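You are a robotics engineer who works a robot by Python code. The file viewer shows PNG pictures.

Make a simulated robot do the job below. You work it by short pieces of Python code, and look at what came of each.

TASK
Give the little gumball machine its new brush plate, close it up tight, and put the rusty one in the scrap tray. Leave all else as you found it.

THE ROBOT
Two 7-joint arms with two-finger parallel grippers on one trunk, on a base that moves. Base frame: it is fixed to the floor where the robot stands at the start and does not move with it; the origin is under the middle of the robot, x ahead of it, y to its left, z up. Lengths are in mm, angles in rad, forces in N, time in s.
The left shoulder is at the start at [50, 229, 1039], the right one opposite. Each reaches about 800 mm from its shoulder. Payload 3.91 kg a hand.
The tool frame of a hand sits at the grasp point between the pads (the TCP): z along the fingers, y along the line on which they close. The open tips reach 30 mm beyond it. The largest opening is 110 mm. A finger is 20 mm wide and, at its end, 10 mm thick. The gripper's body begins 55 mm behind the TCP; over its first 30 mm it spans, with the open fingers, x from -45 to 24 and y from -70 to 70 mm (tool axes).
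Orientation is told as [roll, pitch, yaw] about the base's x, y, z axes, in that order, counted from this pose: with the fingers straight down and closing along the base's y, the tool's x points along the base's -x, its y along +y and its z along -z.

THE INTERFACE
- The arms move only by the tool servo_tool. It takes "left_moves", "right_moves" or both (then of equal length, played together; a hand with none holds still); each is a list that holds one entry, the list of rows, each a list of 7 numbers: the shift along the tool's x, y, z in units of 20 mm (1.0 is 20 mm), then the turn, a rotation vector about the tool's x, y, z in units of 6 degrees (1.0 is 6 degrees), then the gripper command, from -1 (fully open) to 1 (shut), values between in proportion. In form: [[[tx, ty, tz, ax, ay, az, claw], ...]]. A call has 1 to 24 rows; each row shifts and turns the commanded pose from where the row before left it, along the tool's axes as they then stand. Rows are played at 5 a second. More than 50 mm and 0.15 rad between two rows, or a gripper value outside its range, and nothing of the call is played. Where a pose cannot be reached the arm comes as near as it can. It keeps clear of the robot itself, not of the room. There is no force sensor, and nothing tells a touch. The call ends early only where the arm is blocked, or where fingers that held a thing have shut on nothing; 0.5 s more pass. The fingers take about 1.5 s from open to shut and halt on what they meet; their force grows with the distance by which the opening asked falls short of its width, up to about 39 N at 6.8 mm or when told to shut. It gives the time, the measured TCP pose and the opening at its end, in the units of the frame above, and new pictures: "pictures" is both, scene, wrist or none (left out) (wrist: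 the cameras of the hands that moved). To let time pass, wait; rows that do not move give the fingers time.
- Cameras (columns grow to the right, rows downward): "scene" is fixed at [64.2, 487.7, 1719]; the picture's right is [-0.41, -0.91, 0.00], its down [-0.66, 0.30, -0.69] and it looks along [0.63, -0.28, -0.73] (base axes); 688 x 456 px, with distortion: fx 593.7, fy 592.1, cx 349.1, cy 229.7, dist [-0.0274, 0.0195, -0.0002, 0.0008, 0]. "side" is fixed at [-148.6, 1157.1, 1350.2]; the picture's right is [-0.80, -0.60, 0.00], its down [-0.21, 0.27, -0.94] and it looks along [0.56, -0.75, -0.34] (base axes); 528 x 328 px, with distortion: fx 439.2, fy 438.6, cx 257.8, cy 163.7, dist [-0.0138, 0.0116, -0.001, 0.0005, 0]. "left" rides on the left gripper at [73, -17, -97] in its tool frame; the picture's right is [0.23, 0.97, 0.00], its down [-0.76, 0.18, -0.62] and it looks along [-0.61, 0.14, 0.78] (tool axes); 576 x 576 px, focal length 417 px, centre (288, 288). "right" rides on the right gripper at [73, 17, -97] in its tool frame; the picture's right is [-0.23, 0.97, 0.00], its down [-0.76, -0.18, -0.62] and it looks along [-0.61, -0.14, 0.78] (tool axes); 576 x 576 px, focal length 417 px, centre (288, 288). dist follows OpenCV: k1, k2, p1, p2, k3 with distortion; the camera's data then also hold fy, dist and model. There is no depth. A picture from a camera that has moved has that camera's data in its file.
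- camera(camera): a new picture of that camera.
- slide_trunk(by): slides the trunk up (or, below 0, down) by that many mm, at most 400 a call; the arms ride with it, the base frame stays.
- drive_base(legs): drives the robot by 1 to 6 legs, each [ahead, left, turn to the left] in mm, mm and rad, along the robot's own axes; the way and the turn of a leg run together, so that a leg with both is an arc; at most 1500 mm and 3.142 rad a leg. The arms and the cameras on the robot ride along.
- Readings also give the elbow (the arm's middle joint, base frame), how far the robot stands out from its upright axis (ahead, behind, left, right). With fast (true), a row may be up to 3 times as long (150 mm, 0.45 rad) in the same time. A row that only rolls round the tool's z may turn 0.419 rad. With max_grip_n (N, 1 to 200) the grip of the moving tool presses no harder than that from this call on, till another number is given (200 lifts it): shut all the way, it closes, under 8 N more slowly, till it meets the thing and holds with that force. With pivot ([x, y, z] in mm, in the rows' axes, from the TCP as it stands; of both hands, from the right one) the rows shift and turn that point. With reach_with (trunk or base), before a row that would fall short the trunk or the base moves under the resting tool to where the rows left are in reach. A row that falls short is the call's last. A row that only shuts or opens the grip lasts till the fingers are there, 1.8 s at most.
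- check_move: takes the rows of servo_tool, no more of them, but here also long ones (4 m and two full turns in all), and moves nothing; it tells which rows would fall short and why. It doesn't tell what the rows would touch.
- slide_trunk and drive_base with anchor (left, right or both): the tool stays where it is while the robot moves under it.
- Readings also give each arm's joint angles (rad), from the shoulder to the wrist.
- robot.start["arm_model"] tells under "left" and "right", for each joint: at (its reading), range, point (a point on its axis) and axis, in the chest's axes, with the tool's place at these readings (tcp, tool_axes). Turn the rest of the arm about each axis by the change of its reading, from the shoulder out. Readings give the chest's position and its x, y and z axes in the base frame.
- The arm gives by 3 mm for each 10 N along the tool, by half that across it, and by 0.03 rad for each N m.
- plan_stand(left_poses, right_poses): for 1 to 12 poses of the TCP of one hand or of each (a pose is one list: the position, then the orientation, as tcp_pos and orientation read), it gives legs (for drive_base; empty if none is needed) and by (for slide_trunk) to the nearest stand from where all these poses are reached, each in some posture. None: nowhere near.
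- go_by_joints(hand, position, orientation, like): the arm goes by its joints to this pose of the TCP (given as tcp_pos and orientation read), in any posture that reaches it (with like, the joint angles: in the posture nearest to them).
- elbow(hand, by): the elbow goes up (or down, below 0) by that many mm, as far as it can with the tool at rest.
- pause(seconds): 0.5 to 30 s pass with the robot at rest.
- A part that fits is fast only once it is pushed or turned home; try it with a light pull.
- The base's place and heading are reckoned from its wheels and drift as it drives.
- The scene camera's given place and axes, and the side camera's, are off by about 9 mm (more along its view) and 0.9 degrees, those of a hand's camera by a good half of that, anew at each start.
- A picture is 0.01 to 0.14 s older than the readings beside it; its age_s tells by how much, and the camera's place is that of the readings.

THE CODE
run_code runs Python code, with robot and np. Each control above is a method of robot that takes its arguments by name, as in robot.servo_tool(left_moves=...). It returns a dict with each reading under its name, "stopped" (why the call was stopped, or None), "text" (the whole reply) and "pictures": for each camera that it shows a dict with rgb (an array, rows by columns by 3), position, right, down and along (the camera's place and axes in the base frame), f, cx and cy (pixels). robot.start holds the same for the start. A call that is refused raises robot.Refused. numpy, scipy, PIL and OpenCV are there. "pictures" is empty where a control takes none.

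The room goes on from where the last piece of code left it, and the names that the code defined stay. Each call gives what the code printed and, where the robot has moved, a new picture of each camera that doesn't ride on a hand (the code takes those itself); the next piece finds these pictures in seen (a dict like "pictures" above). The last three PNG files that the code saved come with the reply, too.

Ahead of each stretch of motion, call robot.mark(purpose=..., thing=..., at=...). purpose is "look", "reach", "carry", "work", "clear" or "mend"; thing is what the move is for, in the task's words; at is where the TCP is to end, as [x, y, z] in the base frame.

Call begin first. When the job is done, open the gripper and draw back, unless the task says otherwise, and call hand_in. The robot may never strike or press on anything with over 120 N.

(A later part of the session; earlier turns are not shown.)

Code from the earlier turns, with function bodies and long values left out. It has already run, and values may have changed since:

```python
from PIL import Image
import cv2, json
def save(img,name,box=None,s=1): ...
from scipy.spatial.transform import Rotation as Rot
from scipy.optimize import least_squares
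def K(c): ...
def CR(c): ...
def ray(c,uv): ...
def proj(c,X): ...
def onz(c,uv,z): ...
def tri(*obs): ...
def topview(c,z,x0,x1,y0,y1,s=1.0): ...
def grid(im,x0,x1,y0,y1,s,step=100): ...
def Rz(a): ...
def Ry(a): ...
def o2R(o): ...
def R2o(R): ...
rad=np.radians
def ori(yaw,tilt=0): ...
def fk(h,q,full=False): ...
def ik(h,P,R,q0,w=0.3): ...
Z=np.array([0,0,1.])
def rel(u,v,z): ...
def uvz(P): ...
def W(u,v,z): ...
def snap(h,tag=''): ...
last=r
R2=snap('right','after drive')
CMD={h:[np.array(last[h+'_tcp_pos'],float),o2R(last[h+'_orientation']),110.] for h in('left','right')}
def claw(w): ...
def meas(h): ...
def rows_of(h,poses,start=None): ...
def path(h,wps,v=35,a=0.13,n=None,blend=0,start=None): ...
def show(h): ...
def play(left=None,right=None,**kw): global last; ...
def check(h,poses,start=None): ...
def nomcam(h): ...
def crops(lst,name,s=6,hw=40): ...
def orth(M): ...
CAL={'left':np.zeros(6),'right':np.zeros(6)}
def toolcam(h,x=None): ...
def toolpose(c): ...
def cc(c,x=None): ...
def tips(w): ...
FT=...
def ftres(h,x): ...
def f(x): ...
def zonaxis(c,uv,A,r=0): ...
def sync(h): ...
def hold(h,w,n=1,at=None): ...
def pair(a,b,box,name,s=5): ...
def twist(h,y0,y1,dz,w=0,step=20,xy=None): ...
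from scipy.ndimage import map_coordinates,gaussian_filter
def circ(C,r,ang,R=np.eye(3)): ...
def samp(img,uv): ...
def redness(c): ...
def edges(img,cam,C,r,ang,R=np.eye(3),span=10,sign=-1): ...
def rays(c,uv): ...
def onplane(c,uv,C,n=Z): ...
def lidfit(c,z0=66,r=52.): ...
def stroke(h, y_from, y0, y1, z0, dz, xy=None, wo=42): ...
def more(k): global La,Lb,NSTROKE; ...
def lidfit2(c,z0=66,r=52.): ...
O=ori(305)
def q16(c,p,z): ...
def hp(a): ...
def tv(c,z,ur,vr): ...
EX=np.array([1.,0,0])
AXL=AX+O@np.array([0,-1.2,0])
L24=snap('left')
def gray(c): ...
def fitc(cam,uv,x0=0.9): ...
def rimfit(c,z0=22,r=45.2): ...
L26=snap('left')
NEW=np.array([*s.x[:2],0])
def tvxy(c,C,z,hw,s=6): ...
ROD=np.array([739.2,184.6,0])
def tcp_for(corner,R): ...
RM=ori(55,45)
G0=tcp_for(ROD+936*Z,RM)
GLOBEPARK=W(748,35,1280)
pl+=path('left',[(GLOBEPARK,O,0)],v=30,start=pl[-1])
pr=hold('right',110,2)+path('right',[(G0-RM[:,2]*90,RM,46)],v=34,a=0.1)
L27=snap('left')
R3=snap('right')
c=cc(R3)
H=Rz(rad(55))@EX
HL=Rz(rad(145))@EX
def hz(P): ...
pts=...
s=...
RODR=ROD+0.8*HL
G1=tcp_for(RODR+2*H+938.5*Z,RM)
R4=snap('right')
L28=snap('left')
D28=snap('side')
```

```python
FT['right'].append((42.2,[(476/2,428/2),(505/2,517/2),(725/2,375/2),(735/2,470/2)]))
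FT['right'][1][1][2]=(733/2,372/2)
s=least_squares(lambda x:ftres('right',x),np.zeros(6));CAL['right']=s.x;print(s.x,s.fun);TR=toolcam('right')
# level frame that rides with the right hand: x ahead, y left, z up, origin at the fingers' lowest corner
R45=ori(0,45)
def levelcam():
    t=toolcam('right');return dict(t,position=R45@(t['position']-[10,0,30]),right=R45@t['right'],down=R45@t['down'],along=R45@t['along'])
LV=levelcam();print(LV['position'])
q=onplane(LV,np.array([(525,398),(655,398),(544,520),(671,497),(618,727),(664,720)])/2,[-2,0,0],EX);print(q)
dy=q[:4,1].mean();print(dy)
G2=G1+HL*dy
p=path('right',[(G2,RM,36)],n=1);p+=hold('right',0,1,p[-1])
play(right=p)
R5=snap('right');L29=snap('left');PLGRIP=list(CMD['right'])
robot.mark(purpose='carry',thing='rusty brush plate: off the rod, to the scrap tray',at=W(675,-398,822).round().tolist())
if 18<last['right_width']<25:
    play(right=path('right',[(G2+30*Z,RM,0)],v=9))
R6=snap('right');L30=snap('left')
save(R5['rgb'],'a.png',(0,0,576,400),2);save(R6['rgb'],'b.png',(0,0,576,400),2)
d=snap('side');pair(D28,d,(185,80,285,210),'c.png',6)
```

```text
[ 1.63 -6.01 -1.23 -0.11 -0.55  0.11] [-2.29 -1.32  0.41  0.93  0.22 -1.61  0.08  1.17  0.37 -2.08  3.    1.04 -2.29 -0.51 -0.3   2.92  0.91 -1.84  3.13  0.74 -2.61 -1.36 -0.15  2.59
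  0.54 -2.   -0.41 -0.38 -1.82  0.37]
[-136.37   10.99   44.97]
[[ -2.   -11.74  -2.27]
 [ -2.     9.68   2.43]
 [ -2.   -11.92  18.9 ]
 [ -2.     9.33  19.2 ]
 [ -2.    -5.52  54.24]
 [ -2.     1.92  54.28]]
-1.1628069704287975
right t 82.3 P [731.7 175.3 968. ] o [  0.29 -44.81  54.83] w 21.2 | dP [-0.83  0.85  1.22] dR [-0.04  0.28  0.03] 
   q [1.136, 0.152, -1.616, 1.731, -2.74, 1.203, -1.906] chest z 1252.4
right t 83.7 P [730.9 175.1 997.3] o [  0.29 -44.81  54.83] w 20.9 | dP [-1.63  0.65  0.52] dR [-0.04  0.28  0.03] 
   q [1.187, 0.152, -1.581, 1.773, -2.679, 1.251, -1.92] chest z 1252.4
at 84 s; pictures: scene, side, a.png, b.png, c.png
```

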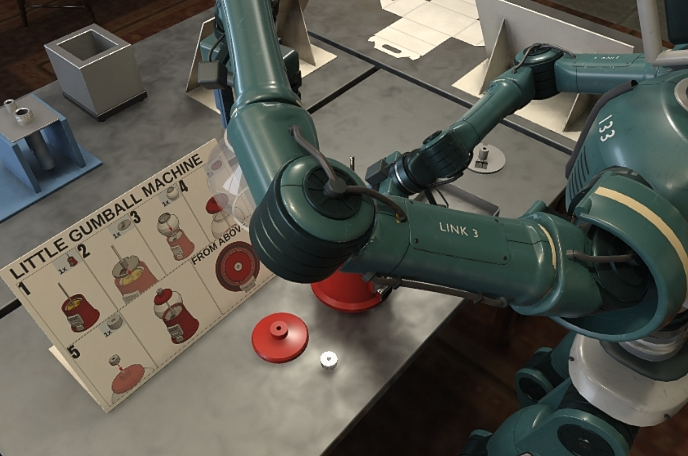

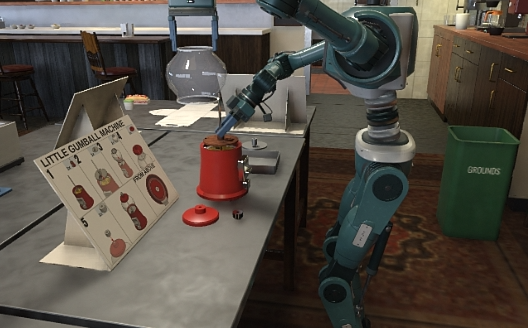

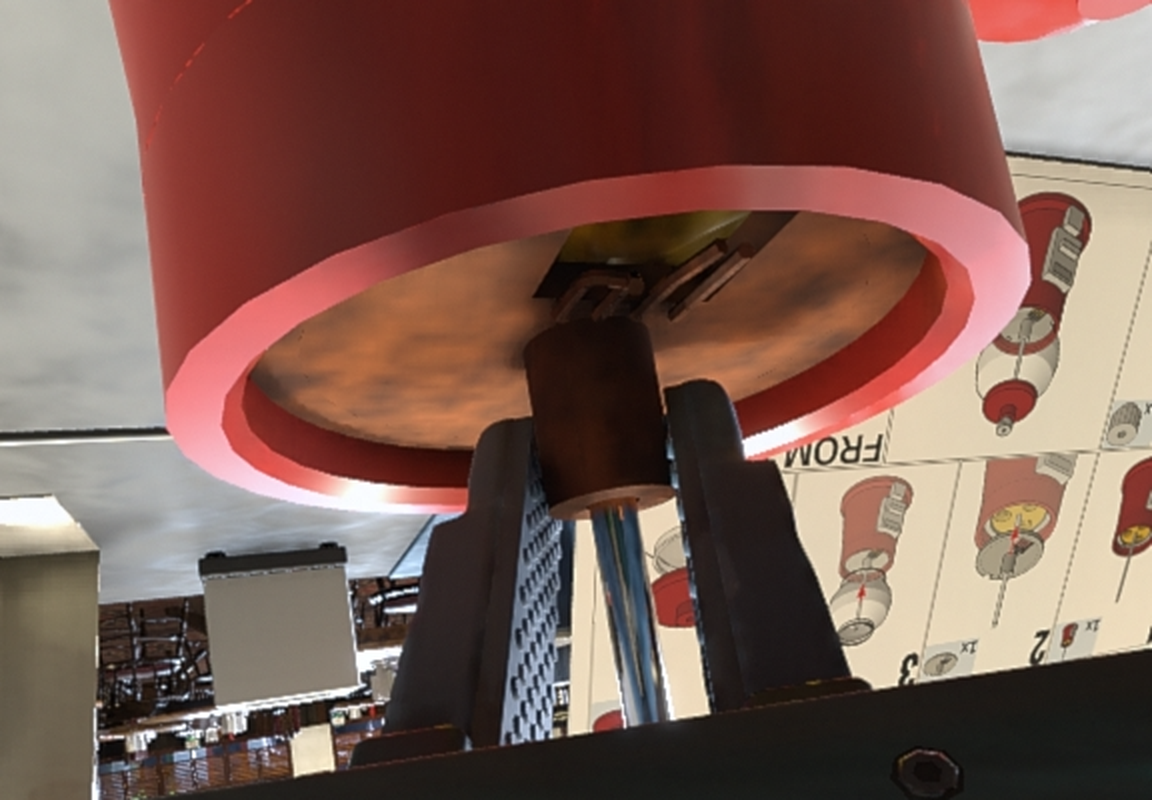

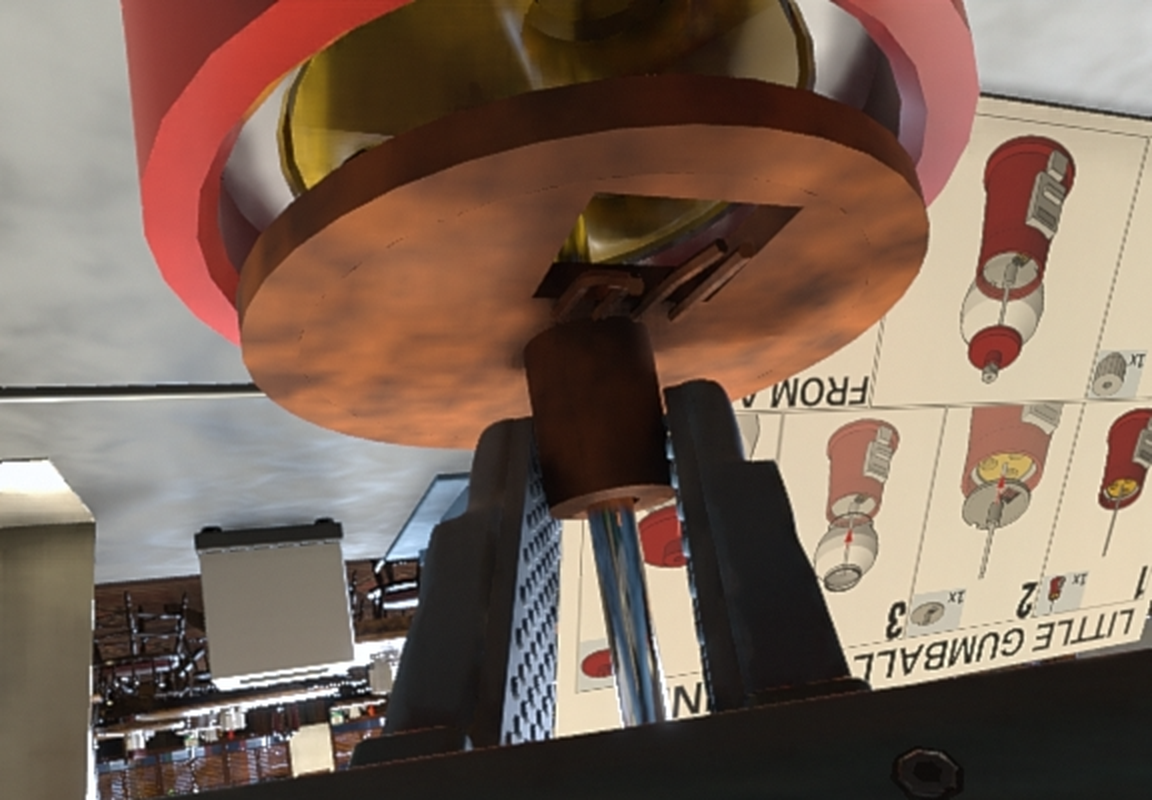

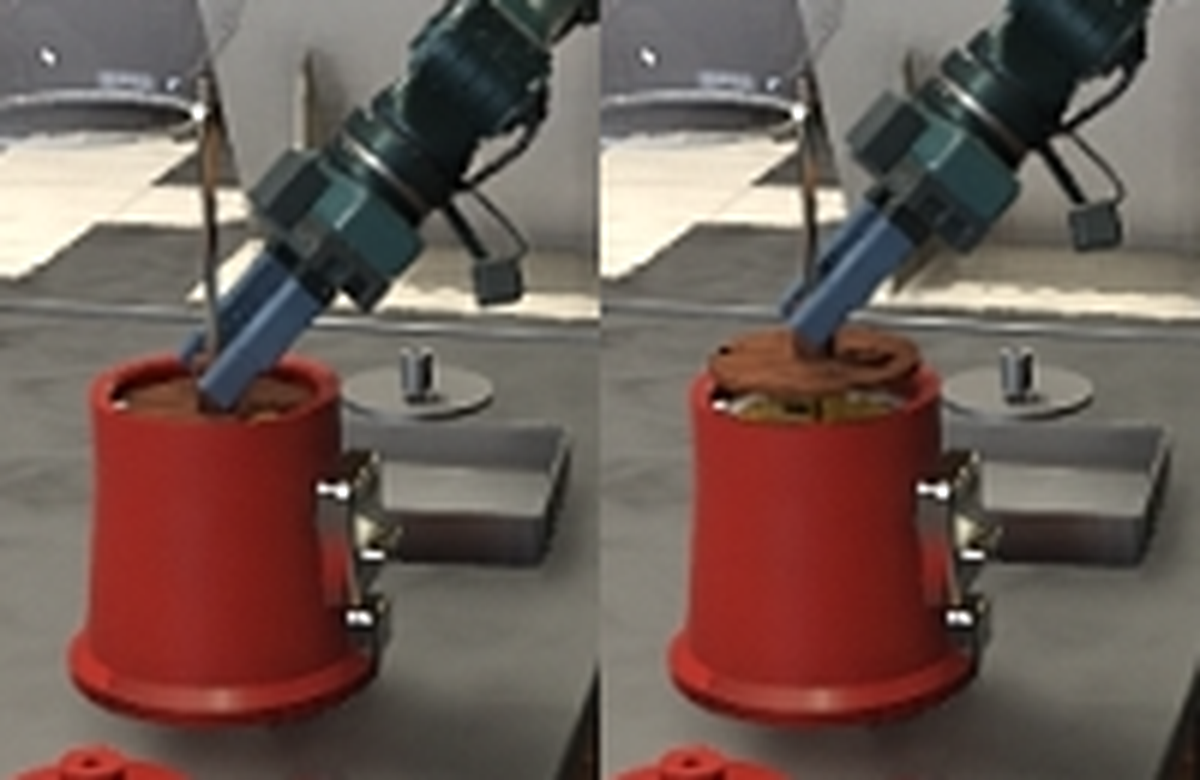

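```python
play(right=path('right',[(G2+165*Z,RM,0)],v=18))
R7=snap('right');L31=snap('left');D31=snap('side');S31=snap('scene')
save(R7['rgb'],'a.png',(0,0,576,400),2);save(L31['rgb'],'b.png',(100,130,340,370),4)
save(D31['rgb'],'c.png',(160,30,300,160),7);print(rimfit(L31))
```

```text
right t 85.8 P [ 732.4  174.2 1132.7] o [  0.29 -44.81  54.83] w 20.9 | dP [-0.13 -0.25  0.92] dR [-0.04  0.28  0.03] 
   q [1.41, 0.133, -1.377, 1.852, -2.391, 1.449, -1.998] chest z 1252.3
(array([ 1.05, -0.11, 22.24]), np.float64(0.07559531987736534))
at 86 s; pictures: scene, side, a.png, b.png, c.png
```

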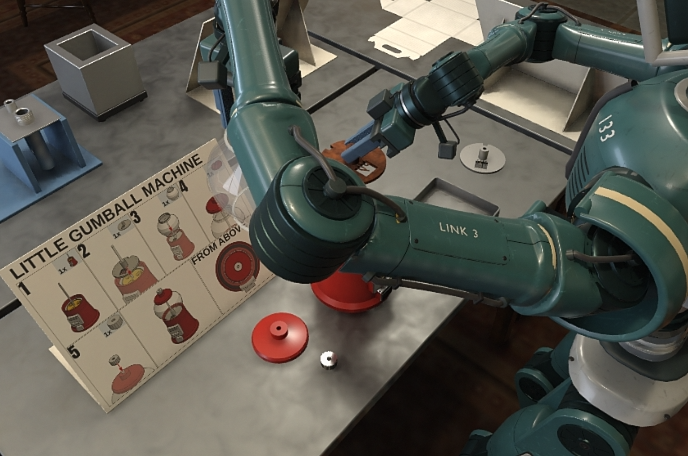

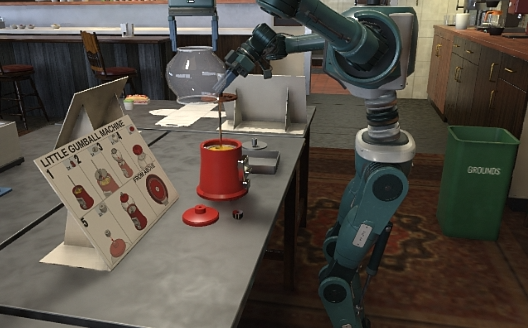

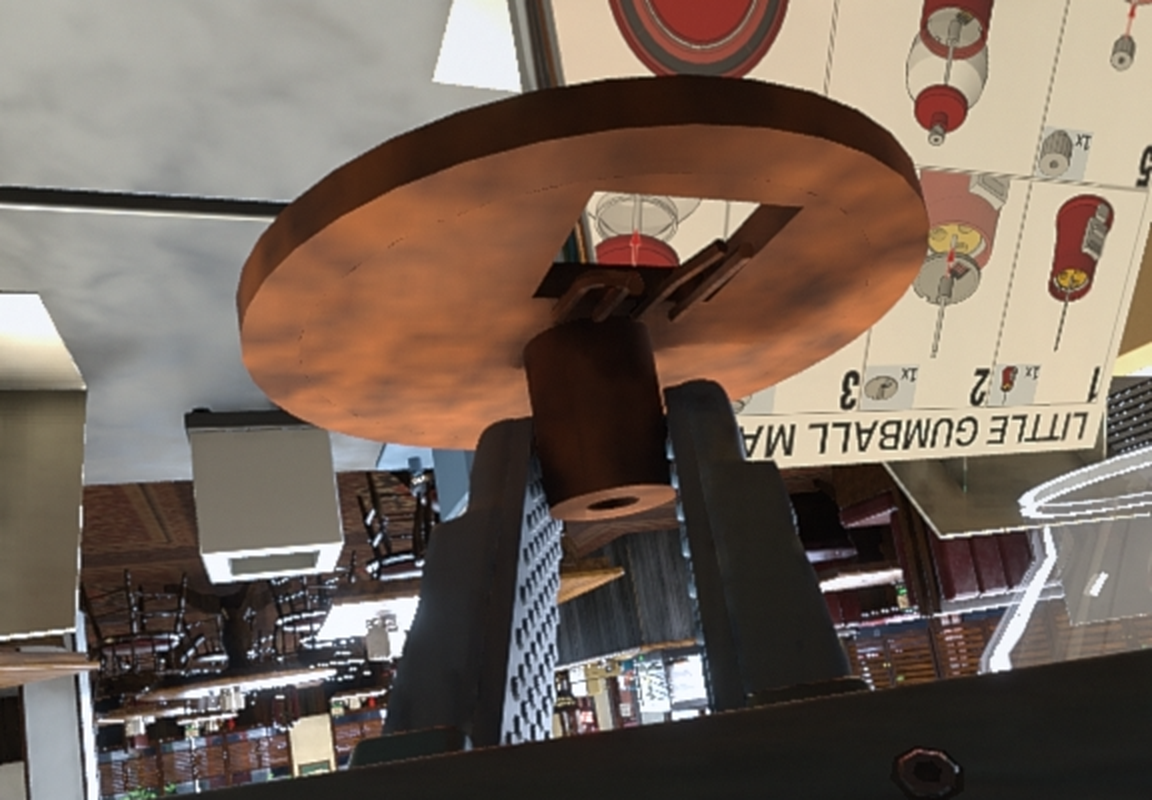

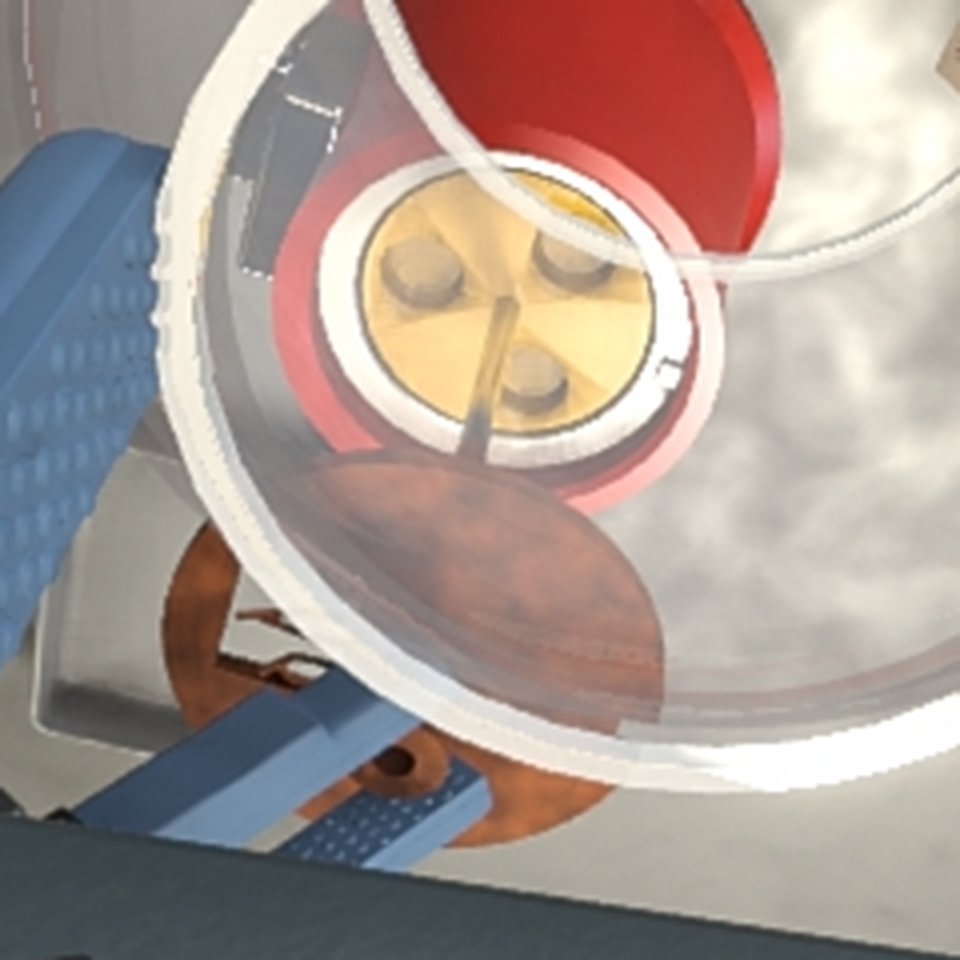

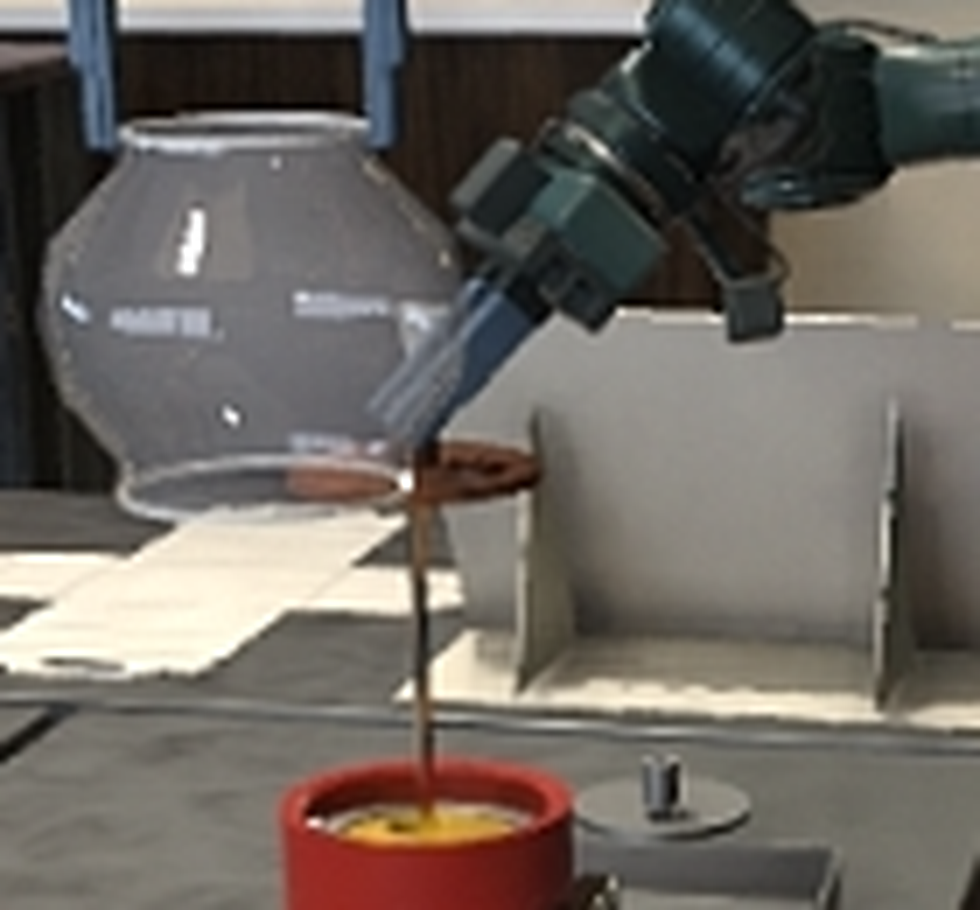

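```python
RT=ori(18,45)
TRAY=W(690,-398,0)
p=path('right',[(G2+198*Z,RM,0)],v=16)
Rmid=ori(32,45)
p+=path('right',[(tcp_for(W(715,-310,1130),Rmid),Rmid,0),(tcp_for(TRAY+990*Z,RT),RT,0),(tcp_for(TRAY+830*Z,RT),RT,0)],v=42,blend=1.2,start=p[-1])
p2=path('right',[(tcp_for(TRAY+797*Z,RT),RT,0)],v=10,start=p[-1])
print(len(p),len(p2));check('right',(p+p2)[:24])
play(right=p)
R8=snap('right');d=snap('side');s_=snap('scene')
save(R8['rgb'],'a.png',(0,0,576,400),2);save(d['rgb'],'b.png',(220,80,340,200),8)
```

```text
17 5
right hand would fall short: row 22 (row 22: joint 3, 5 at its end (1 is at the shoulder); short by 5.0 mm and 0.017 rad; another posture of the arm reaches the last pose; with reach_with the robot looks for a place from which the rows are in reach)
right t 90.2 P [779.2 -71.8 858.2] o [  0.29 -44.69  17.76] w 20.9 | dP [-0.9   1.67 -0.08] dR [ 0.1   0.36 -0.04] 
   q [1.482, 0.286, -2.517, 2.042, -2.861, 1.377, -0.627] chest z 1252.8
at 90 s; pictures: scene, side, a.png, b.png
```

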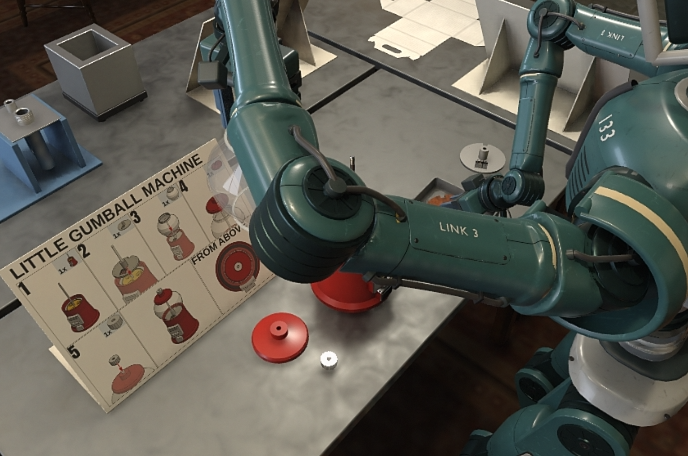

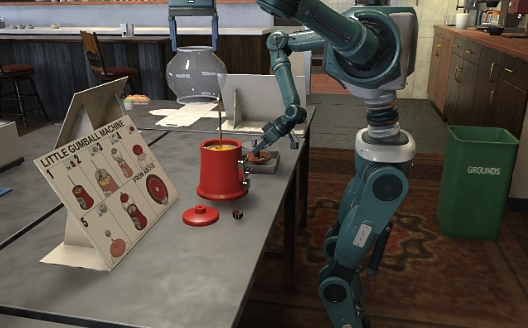

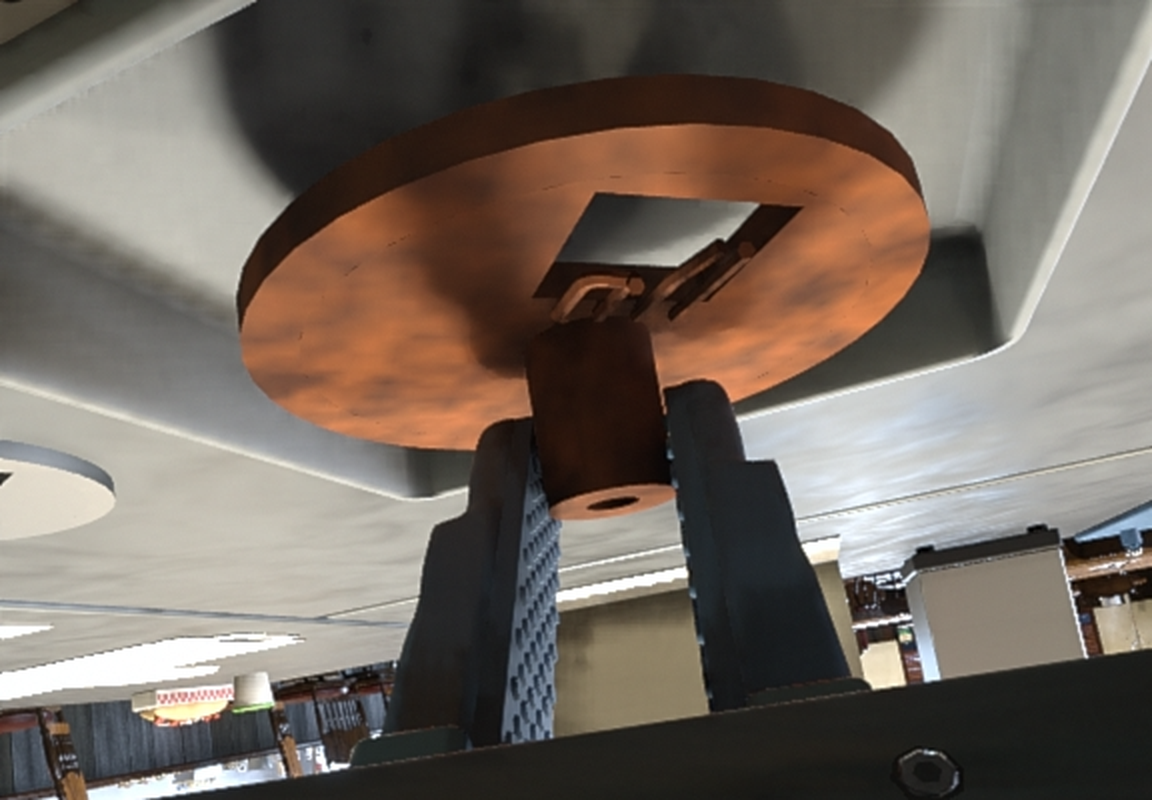

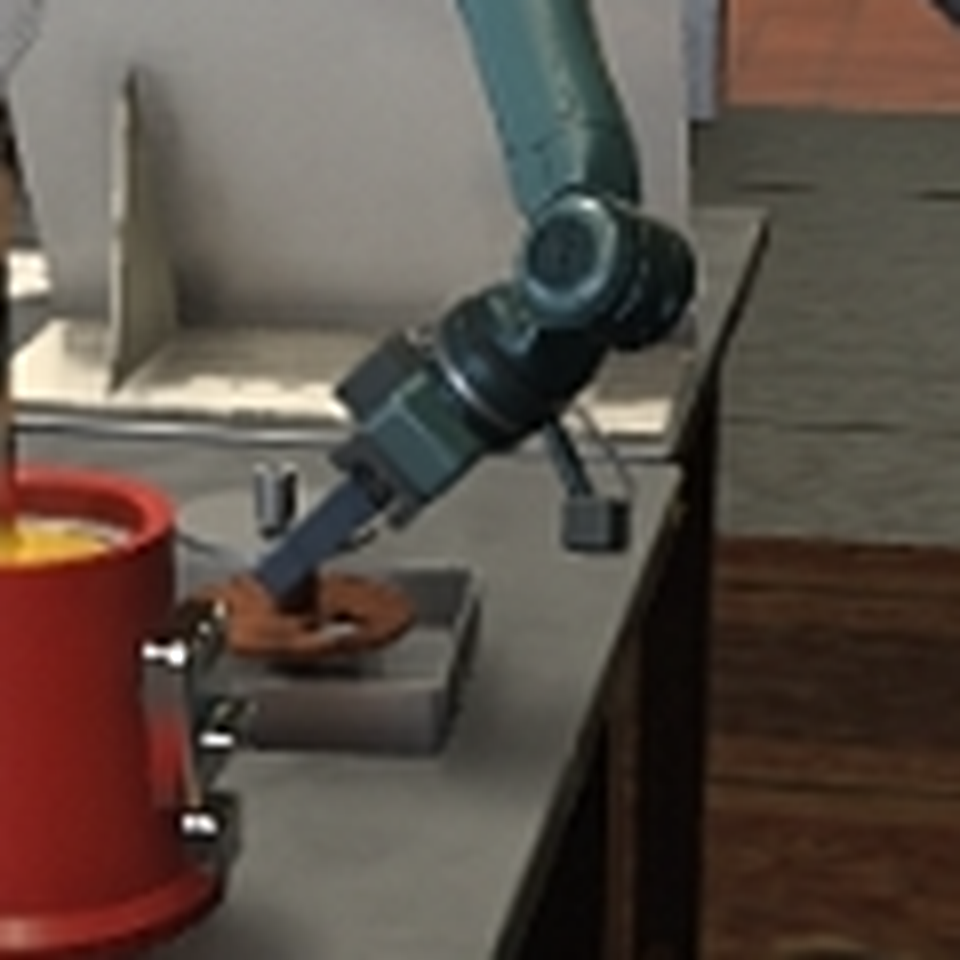

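```python
def chestrel(P,R):
    A=np.array(last['chest axes']);return A@(P-np.array(last['chest position'])),A@R
q0=np.array(last['right_joint angles'])
for y in(10,0,-10):
    Rt=ori(y,45);p2=path('right',[(tcp_for(TRAY+797*Z,Rt),Rt,0)],v=10,a=0.08);check('right',p2)
    print(y,ik('right',*chestrel(*p2[-1][:2]),q0))
RN=ori(-10,45);GN=tcp_for(NEW+795*Z,RN)
for P in(GN-RN[:,2]*80,GN): print(ik('right',*chestrel(P,RN),q0))
```

```text
every row is in reach
10 (array([ 1.33,  0.28, -2.43,  1.9 , -2.83,  1.44, -0.62]), np.float64(0.015317654957747541))
every row is in reach
0 (array([ 1.3 ,  0.24, -2.36,  1.85, -2.69,  1.52, -0.56]), np.float64(0.007260320219724452))
every row is in reach
-10 (array([ 1.26,  0.21, -2.28,  1.77, -2.58,  1.59, -0.52]), np.float64(0.0008577902578096614))
(array([ 1.52,  0.89, -2.44,  2.06, -2.86,  1.32, -0.74]), np.float64(0.04184384261260561))
(array([ 1.45,  0.77, -2.51,  1.74, -2.86,  1.08, -0.66]), np.float64(0.06431569123199404))
at 90 s; pictures: scene, side
```

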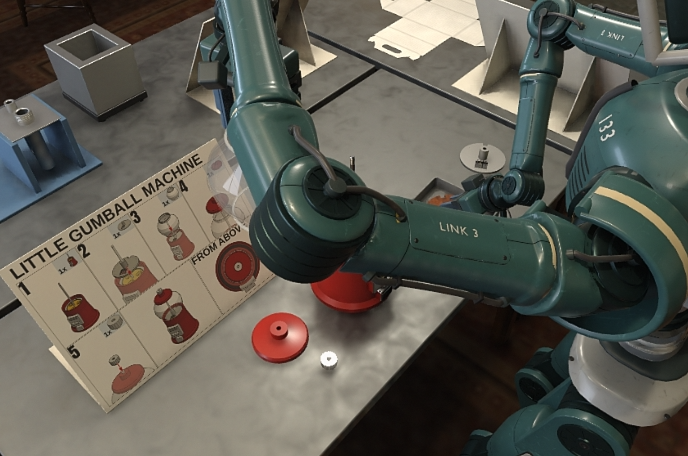

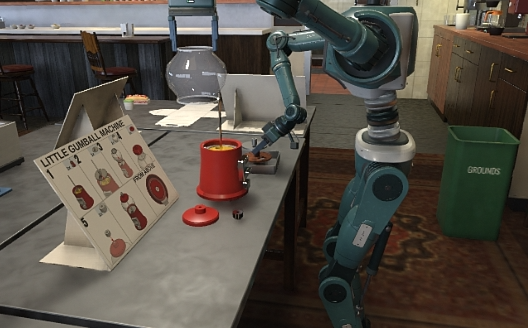

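```python
RT=ori(2,45)
p2=path('right',[(tcp_for(TRAY+797*Z,RT),RT,0)],v=10,a=0.08)
play(right=p2)
R9=snap('right');d=snap('side')
save(R9['rgb'],'a.png',(0,0,576,400),2);save(d['rgb'],'b.png',(220,80,340,200),8)
GT=CMD['right'][0].copy()
pp=path('right',[(GT-RT[:,2]*25+30*Z,RT,42),(GN-RN[:,2]*90,RN,42)],v=35,blend=0.8)
pp+=path('right',[(GN,RN,42)],v=20,start=pp[-1]);check('right',pp)
```

```text
right t 91.8 P [777.  -67.4 826.9] o [  0.11 -44.81   1.83] w 20.9 | dP [-2.42  2.2   1.62] dR [ 0.07  0.2  -0.09] 
   q [1.335, 0.218, -2.405, 1.864, -2.69, 1.494, -0.539] chest z 1252.9
every row is in reach
at 92 s; pictures: scene, side, a.png, b.png
```

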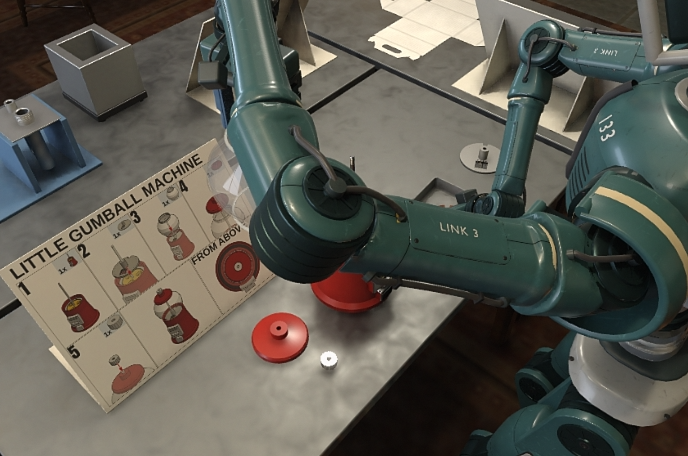

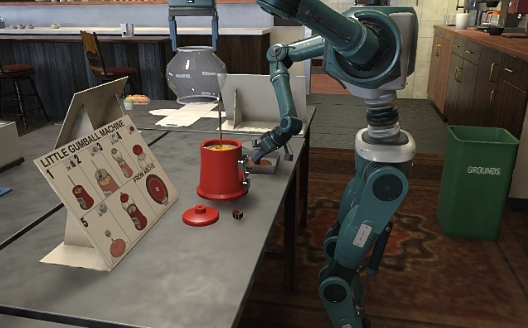

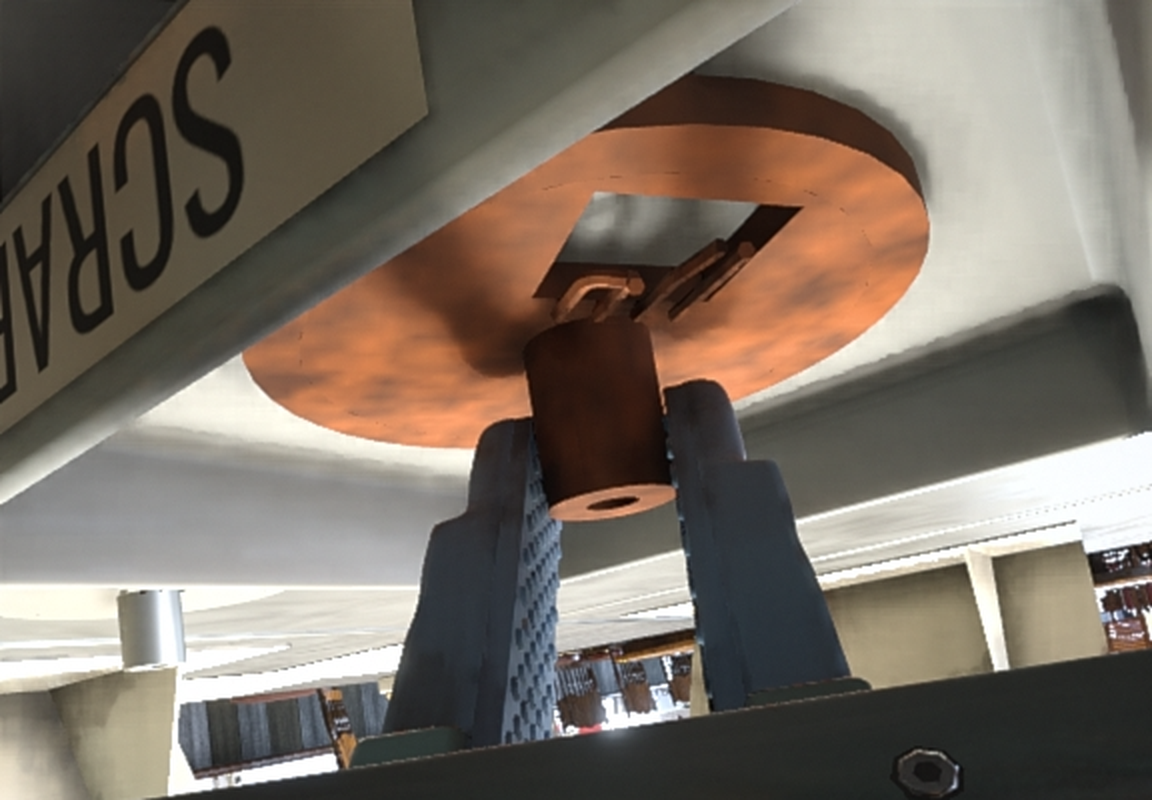

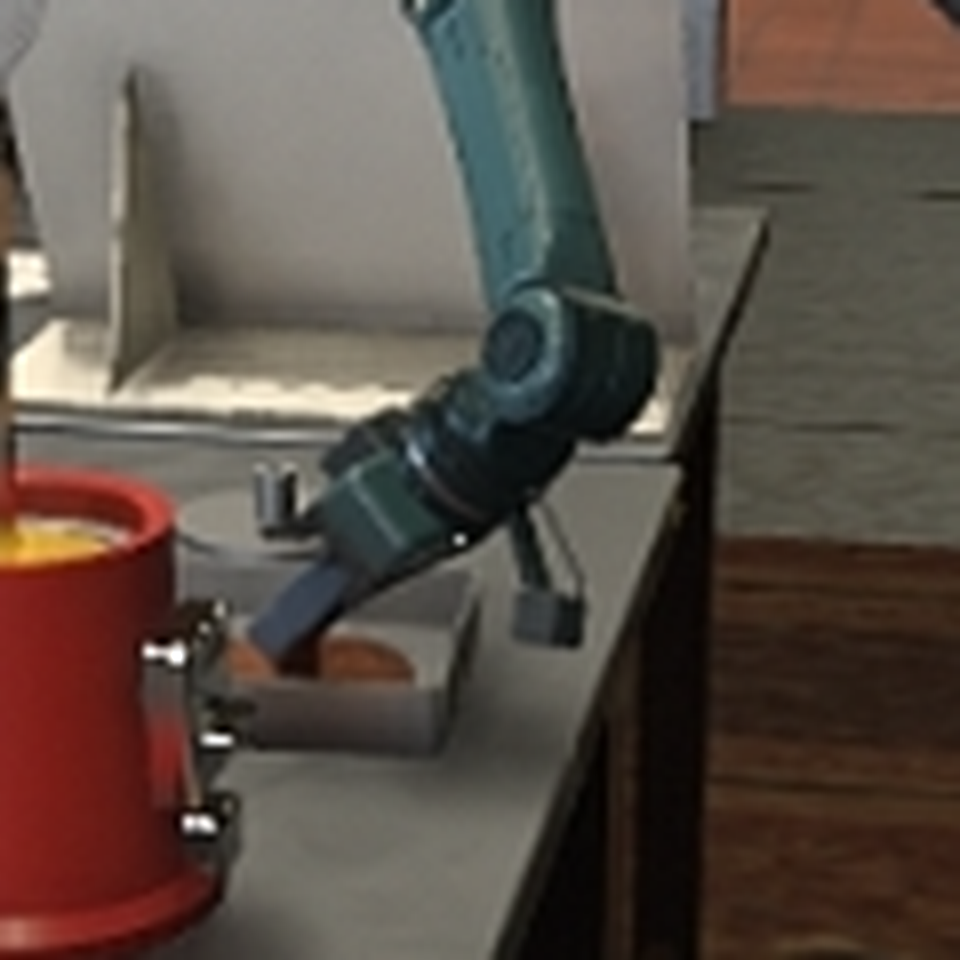

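```python
robot.mark(purpose='clear',thing='rusty brush plate',at=(GT-RT[:,2]*25+35*Z).round().tolist())
play(right=hold('right',42,1))
R10=snap('right')
robot.mark(purpose='reach',thing='new brush plate',at=GN.round().tolist())
pp=path('right',[(GT-RT[:,2]*25+40*Z,RT,42),(GN-RN[:,2]*90,RN,42)],v=35,blend=0.6)
play(right=pp)
R11=snap('right');s_=snap('scene')
save(R10['rgb'],'a.png',(0,0,576,400),2);save(R11['rgb'],'b.png',(0,0,576,400),2)
save(np.hstack([tvxy(cc(R11),NEW,786.5,70,5),tvxy(cc(R2),NEW,786.5,70,5)]),'c.png')
print(rimfit(snap('left')))
```

```text
right t 92.3 P [776.9 -67.8 824.7] o [  0.11 -44.81   1.83] w 42.4 | dP [-2.52  1.8  -0.58] dR [ 0.07  0.2  -0.09] 
   q [1.332, 0.216, -2.407, 1.859, -2.69, 1.492, -0.538] chest z 1252.8
right t 94.5 P [ 870.1 -240.8  885.3] o [  0.17 -44.86  -9.91] w 42.4 | dP [-3.68  1.96 -1.62] dR [0.14 0.11 0.21] 
   q [1.518, 0.901, -2.431, 2.1, -2.864, 1.347, -0.745] chest z 1252.5
(array([ 1.04, -0.09, 22.28]), np.float64(0.053164525018054576))
at 95 s; pictures: scene, side, a.png, b.png, c.png
```

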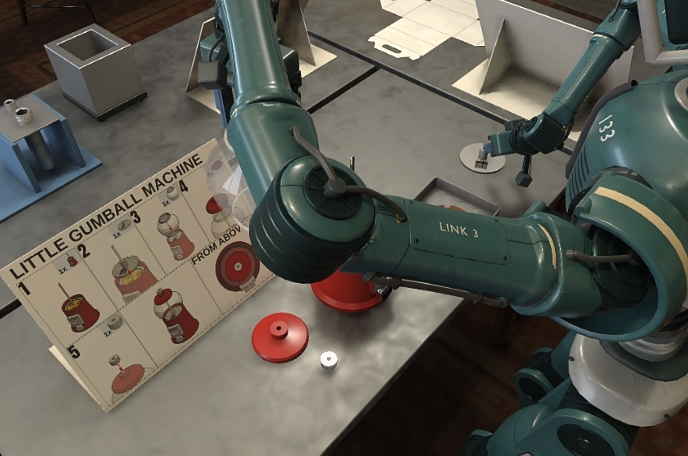

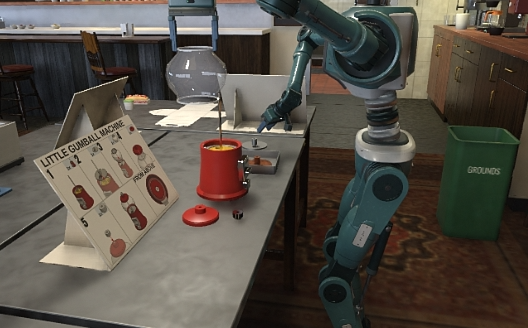

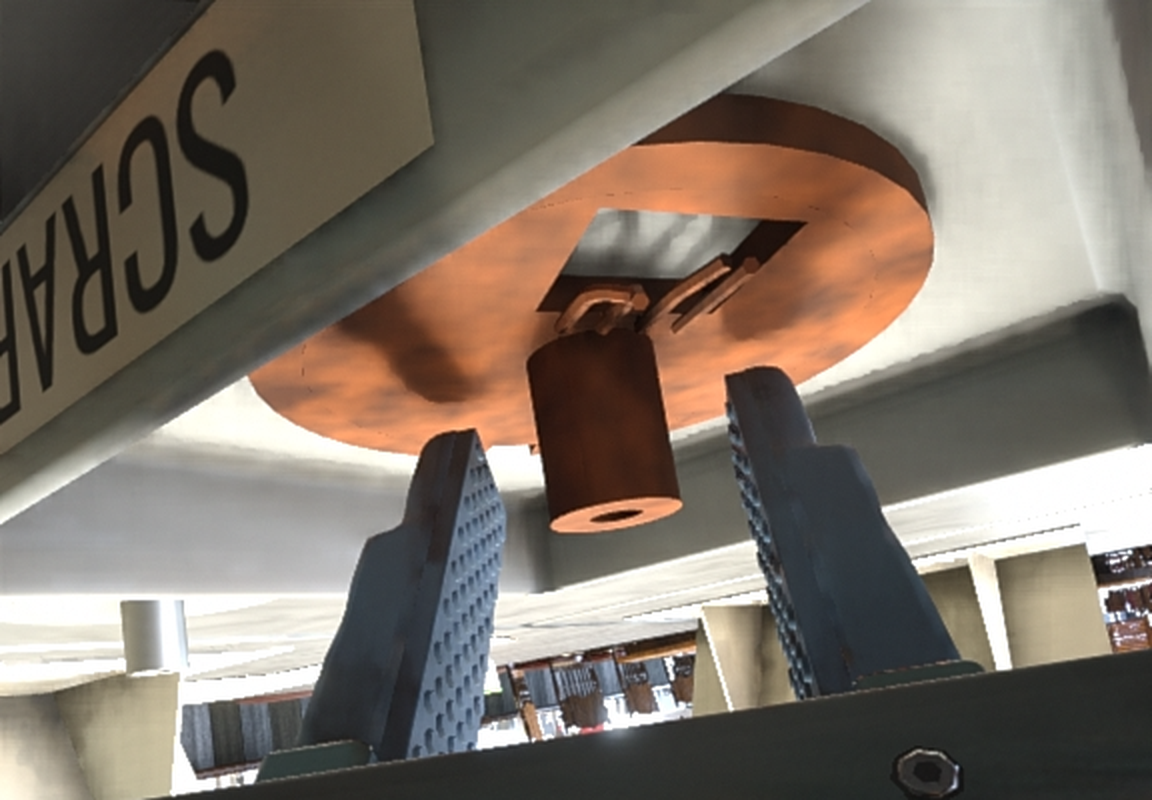

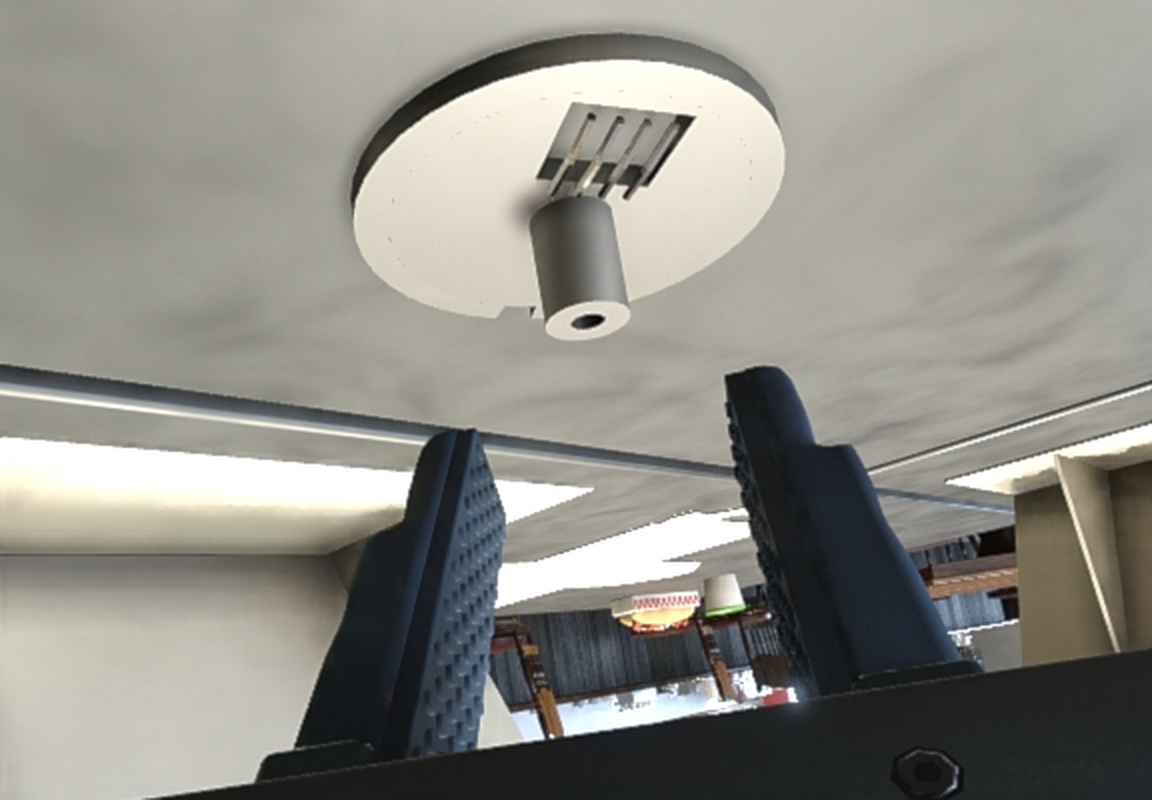

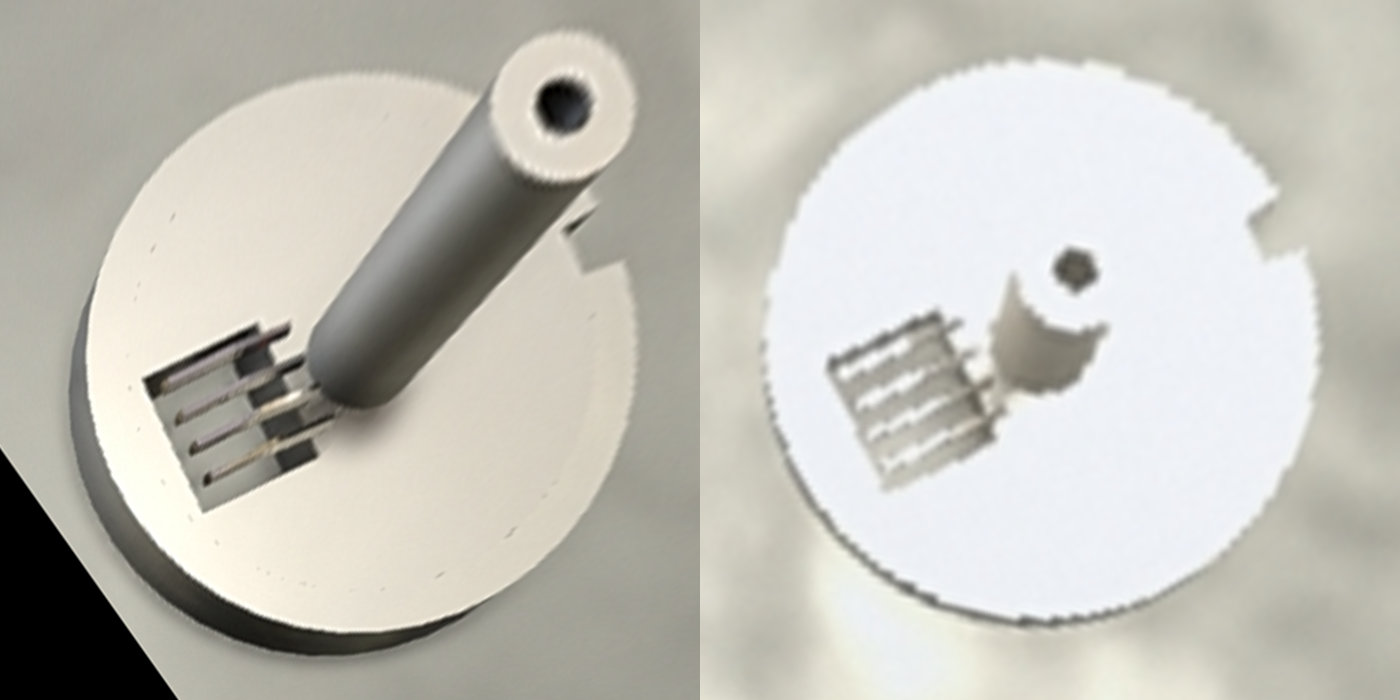

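```python
PM=dict(x0=-42.5,x1=-17.5,wy=14.5,h=26.,t=5.)
def pR(x): return Rot.from_euler('xyz',[x[3],x[4],0],degrees=True).as_matrix()@Rz(rad(x[5]))
def pw(x,Q): return x[:3]+np.atleast_2d(Q)@pR(x).T
def corners(m): return np.array([[m['x1'],-m['wy'],0],[m['x0'],-m['wy'],0],[m['x0'],m['wy'],0],[m['x1'],m['wy'],0],[0,0,m['h']]])
def curves(m,held=True):
    out=[]
    def ar(r,z,a,tag):
        a=np.array(a,float)+30;out.append((circ([0,0,z],r,a),circ([0,0,z],r,a+0.5),tag))
    def ln(a,b,t0,t1,n,tag):
        t=np.linspace(t0,t1,n)[:,None];out.append((a+(b-a)*t,a+(b-a)*(t+0.01),tag))
    ar(55,0,np.r_[np.arange(45,100,4),np.arange(130,230,3),np.arange(255,315,4)],'top')
    ar(55,-m['t'],np.arange(130,230,5),'bot')
    ar(11,m['h'],np.arange(120,241,10),'hub')
    C=corners(m);ln(C[0],C[1],0.1,0.9,10,'w');ln(C[1],C[2],0.1,0.9,14,'w');ln(C[2],C[3],0.15,0.4,5,'w')
    return np.vstack([o[0] for o in out]),np.vstack([o[1] for o in out]),sum([[o[2]]*len(o[0]) for o in out],[])
def find(c,a,b,span):
    t=b-a;n=np.stack([t[:,1],-t[:,0]],1);n/=np.linalg.norm(n,axis=1)[:,None]
    ts=np.arange(-span-1.5,span+1.5,0.1);G=0
    for k in range(3):
        v=samp(gaussian_filter(c['rgb'][...,k].astype(float),0.5),a[:,None]+ts[None,:,None]*n[:,None]);G=G+gaussian_filter(v,(0,6),order=(0,1))**2
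    G[:,abs(ts)>span]=0
    return a+ts[G.argmax(1)][:,None]*n,n
def plate_init(uv,extra=None,cam=None):
    cam=cam or LV
    def f(y):
        x=np.r_[y[:3],0,0,y[3]];r=(proj(cam,pw(x,corners(PM)))-np.array(uv)/2).ravel()
        if extra is not None: r=np.r_[r,1.5*(np.linalg.norm(onplane(cam,np.array(extra)/2,x[:3])-x[:3],axis=1)-55)]
        return r
    s=least_squares(f,[0,0,-8,-30]);return np.r_[s.x[:3],0,0,s.x[3]]
def plate_fit(cs,xs,free=(),spans=(3,2,1.5),tiltw=0.5):
    xs=[np.array(x,float) for x in xs];m=dict(PM)
    for sp in spans:
        A,B_,tg=curves(m);E=[find(c,proj(LV,pw(x,A)),proj(LV,pw(x,B_)),sp) for c,x in zip(cs,xs)]
        def f(y):
            mm=dict(m,**dict(zip(free,y[6*len(cs):])));A=curves(mm)[0]
            return np.concatenate([np.r_[((proj(LV,pw(y[6*i:6*i+6],A))-e)*n).sum(1),tiltw*y[6*i+3:6*i+5]] for i,(e,n) in enumerate(E)])
        s=least_squares(f,np.r_[np.concatenate(xs),[m[k] for k in free]],loss='cauchy',f_scale=0.4)
        xs=[s.x[6*i:6*i+6] for i in range(len(cs))];m.update(zip(free,s.x[6*len(cs):]))
    return xs,m,np.median(abs(s.fun))
def overlay(c,pts,name,box=(100,0,480,280),s=3.5):
    im=np.array(Image.fromarray(c['rgb']).crop(box).resize((int((box[2]-box[0])*s),int((box[3]-box[1])*s)),Image.BICUBIC))
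    for u,v in pts: cv2.circle(im,(int((u-box[0])*s),int((v-box[1])*s)),2,(0,255,0),-1)
    save(im,name)
xo=plate_init([(532,297),(596,192),(804,208),(710,301),(612,503)],[(240,338),(930,225),(700,124)])
xn=plate_init([(535,178),(572,102),(696,116),(648,187),(588,321)],[(353,225),(785,155),(620,59)])
print(xo,xn)
xs,m,e=plate_fit([R6,R7,R8,R11],[xo,xo,xo,xn],free=('x0','wy','h','t'),spans=(4,3,2,1.5));print(np.array(xs),m,e)
overlay(R7,proj(LV,pw(xs[1],curves(m)[0])),'a.png');overlay(R11,proj(LV,pw(xs[3],curves(m)[0])),'b.png',(160,0,410,180),5)
```

```text
[ -2.31  -0.46  -8.33   0.     0.   -29.28] [ 65.27  -4.3  -68.76   0.     0.   -29.06]
[[ -0.    -0.17  -9.77   0.22  -0.77 -29.74]
 [  0.1   -0.16  -9.8    0.2   -0.82 -29.85]
 [  0.08  -0.13  -9.76   0.28  -0.91 -29.65]
 [ 68.19  -4.11 -70.88   0.18  -0.96 -29.61]] {'x0': np.float64(-41.779953113393354), 'x1': -17.5, 'wy': np.float64(14.844279290534173), 'h': np.float64(27.874043442104618), 't': np.float64(5.883820943564999)} 0.10534197756428201
at 95 s; pictures: a.png, b.png
```

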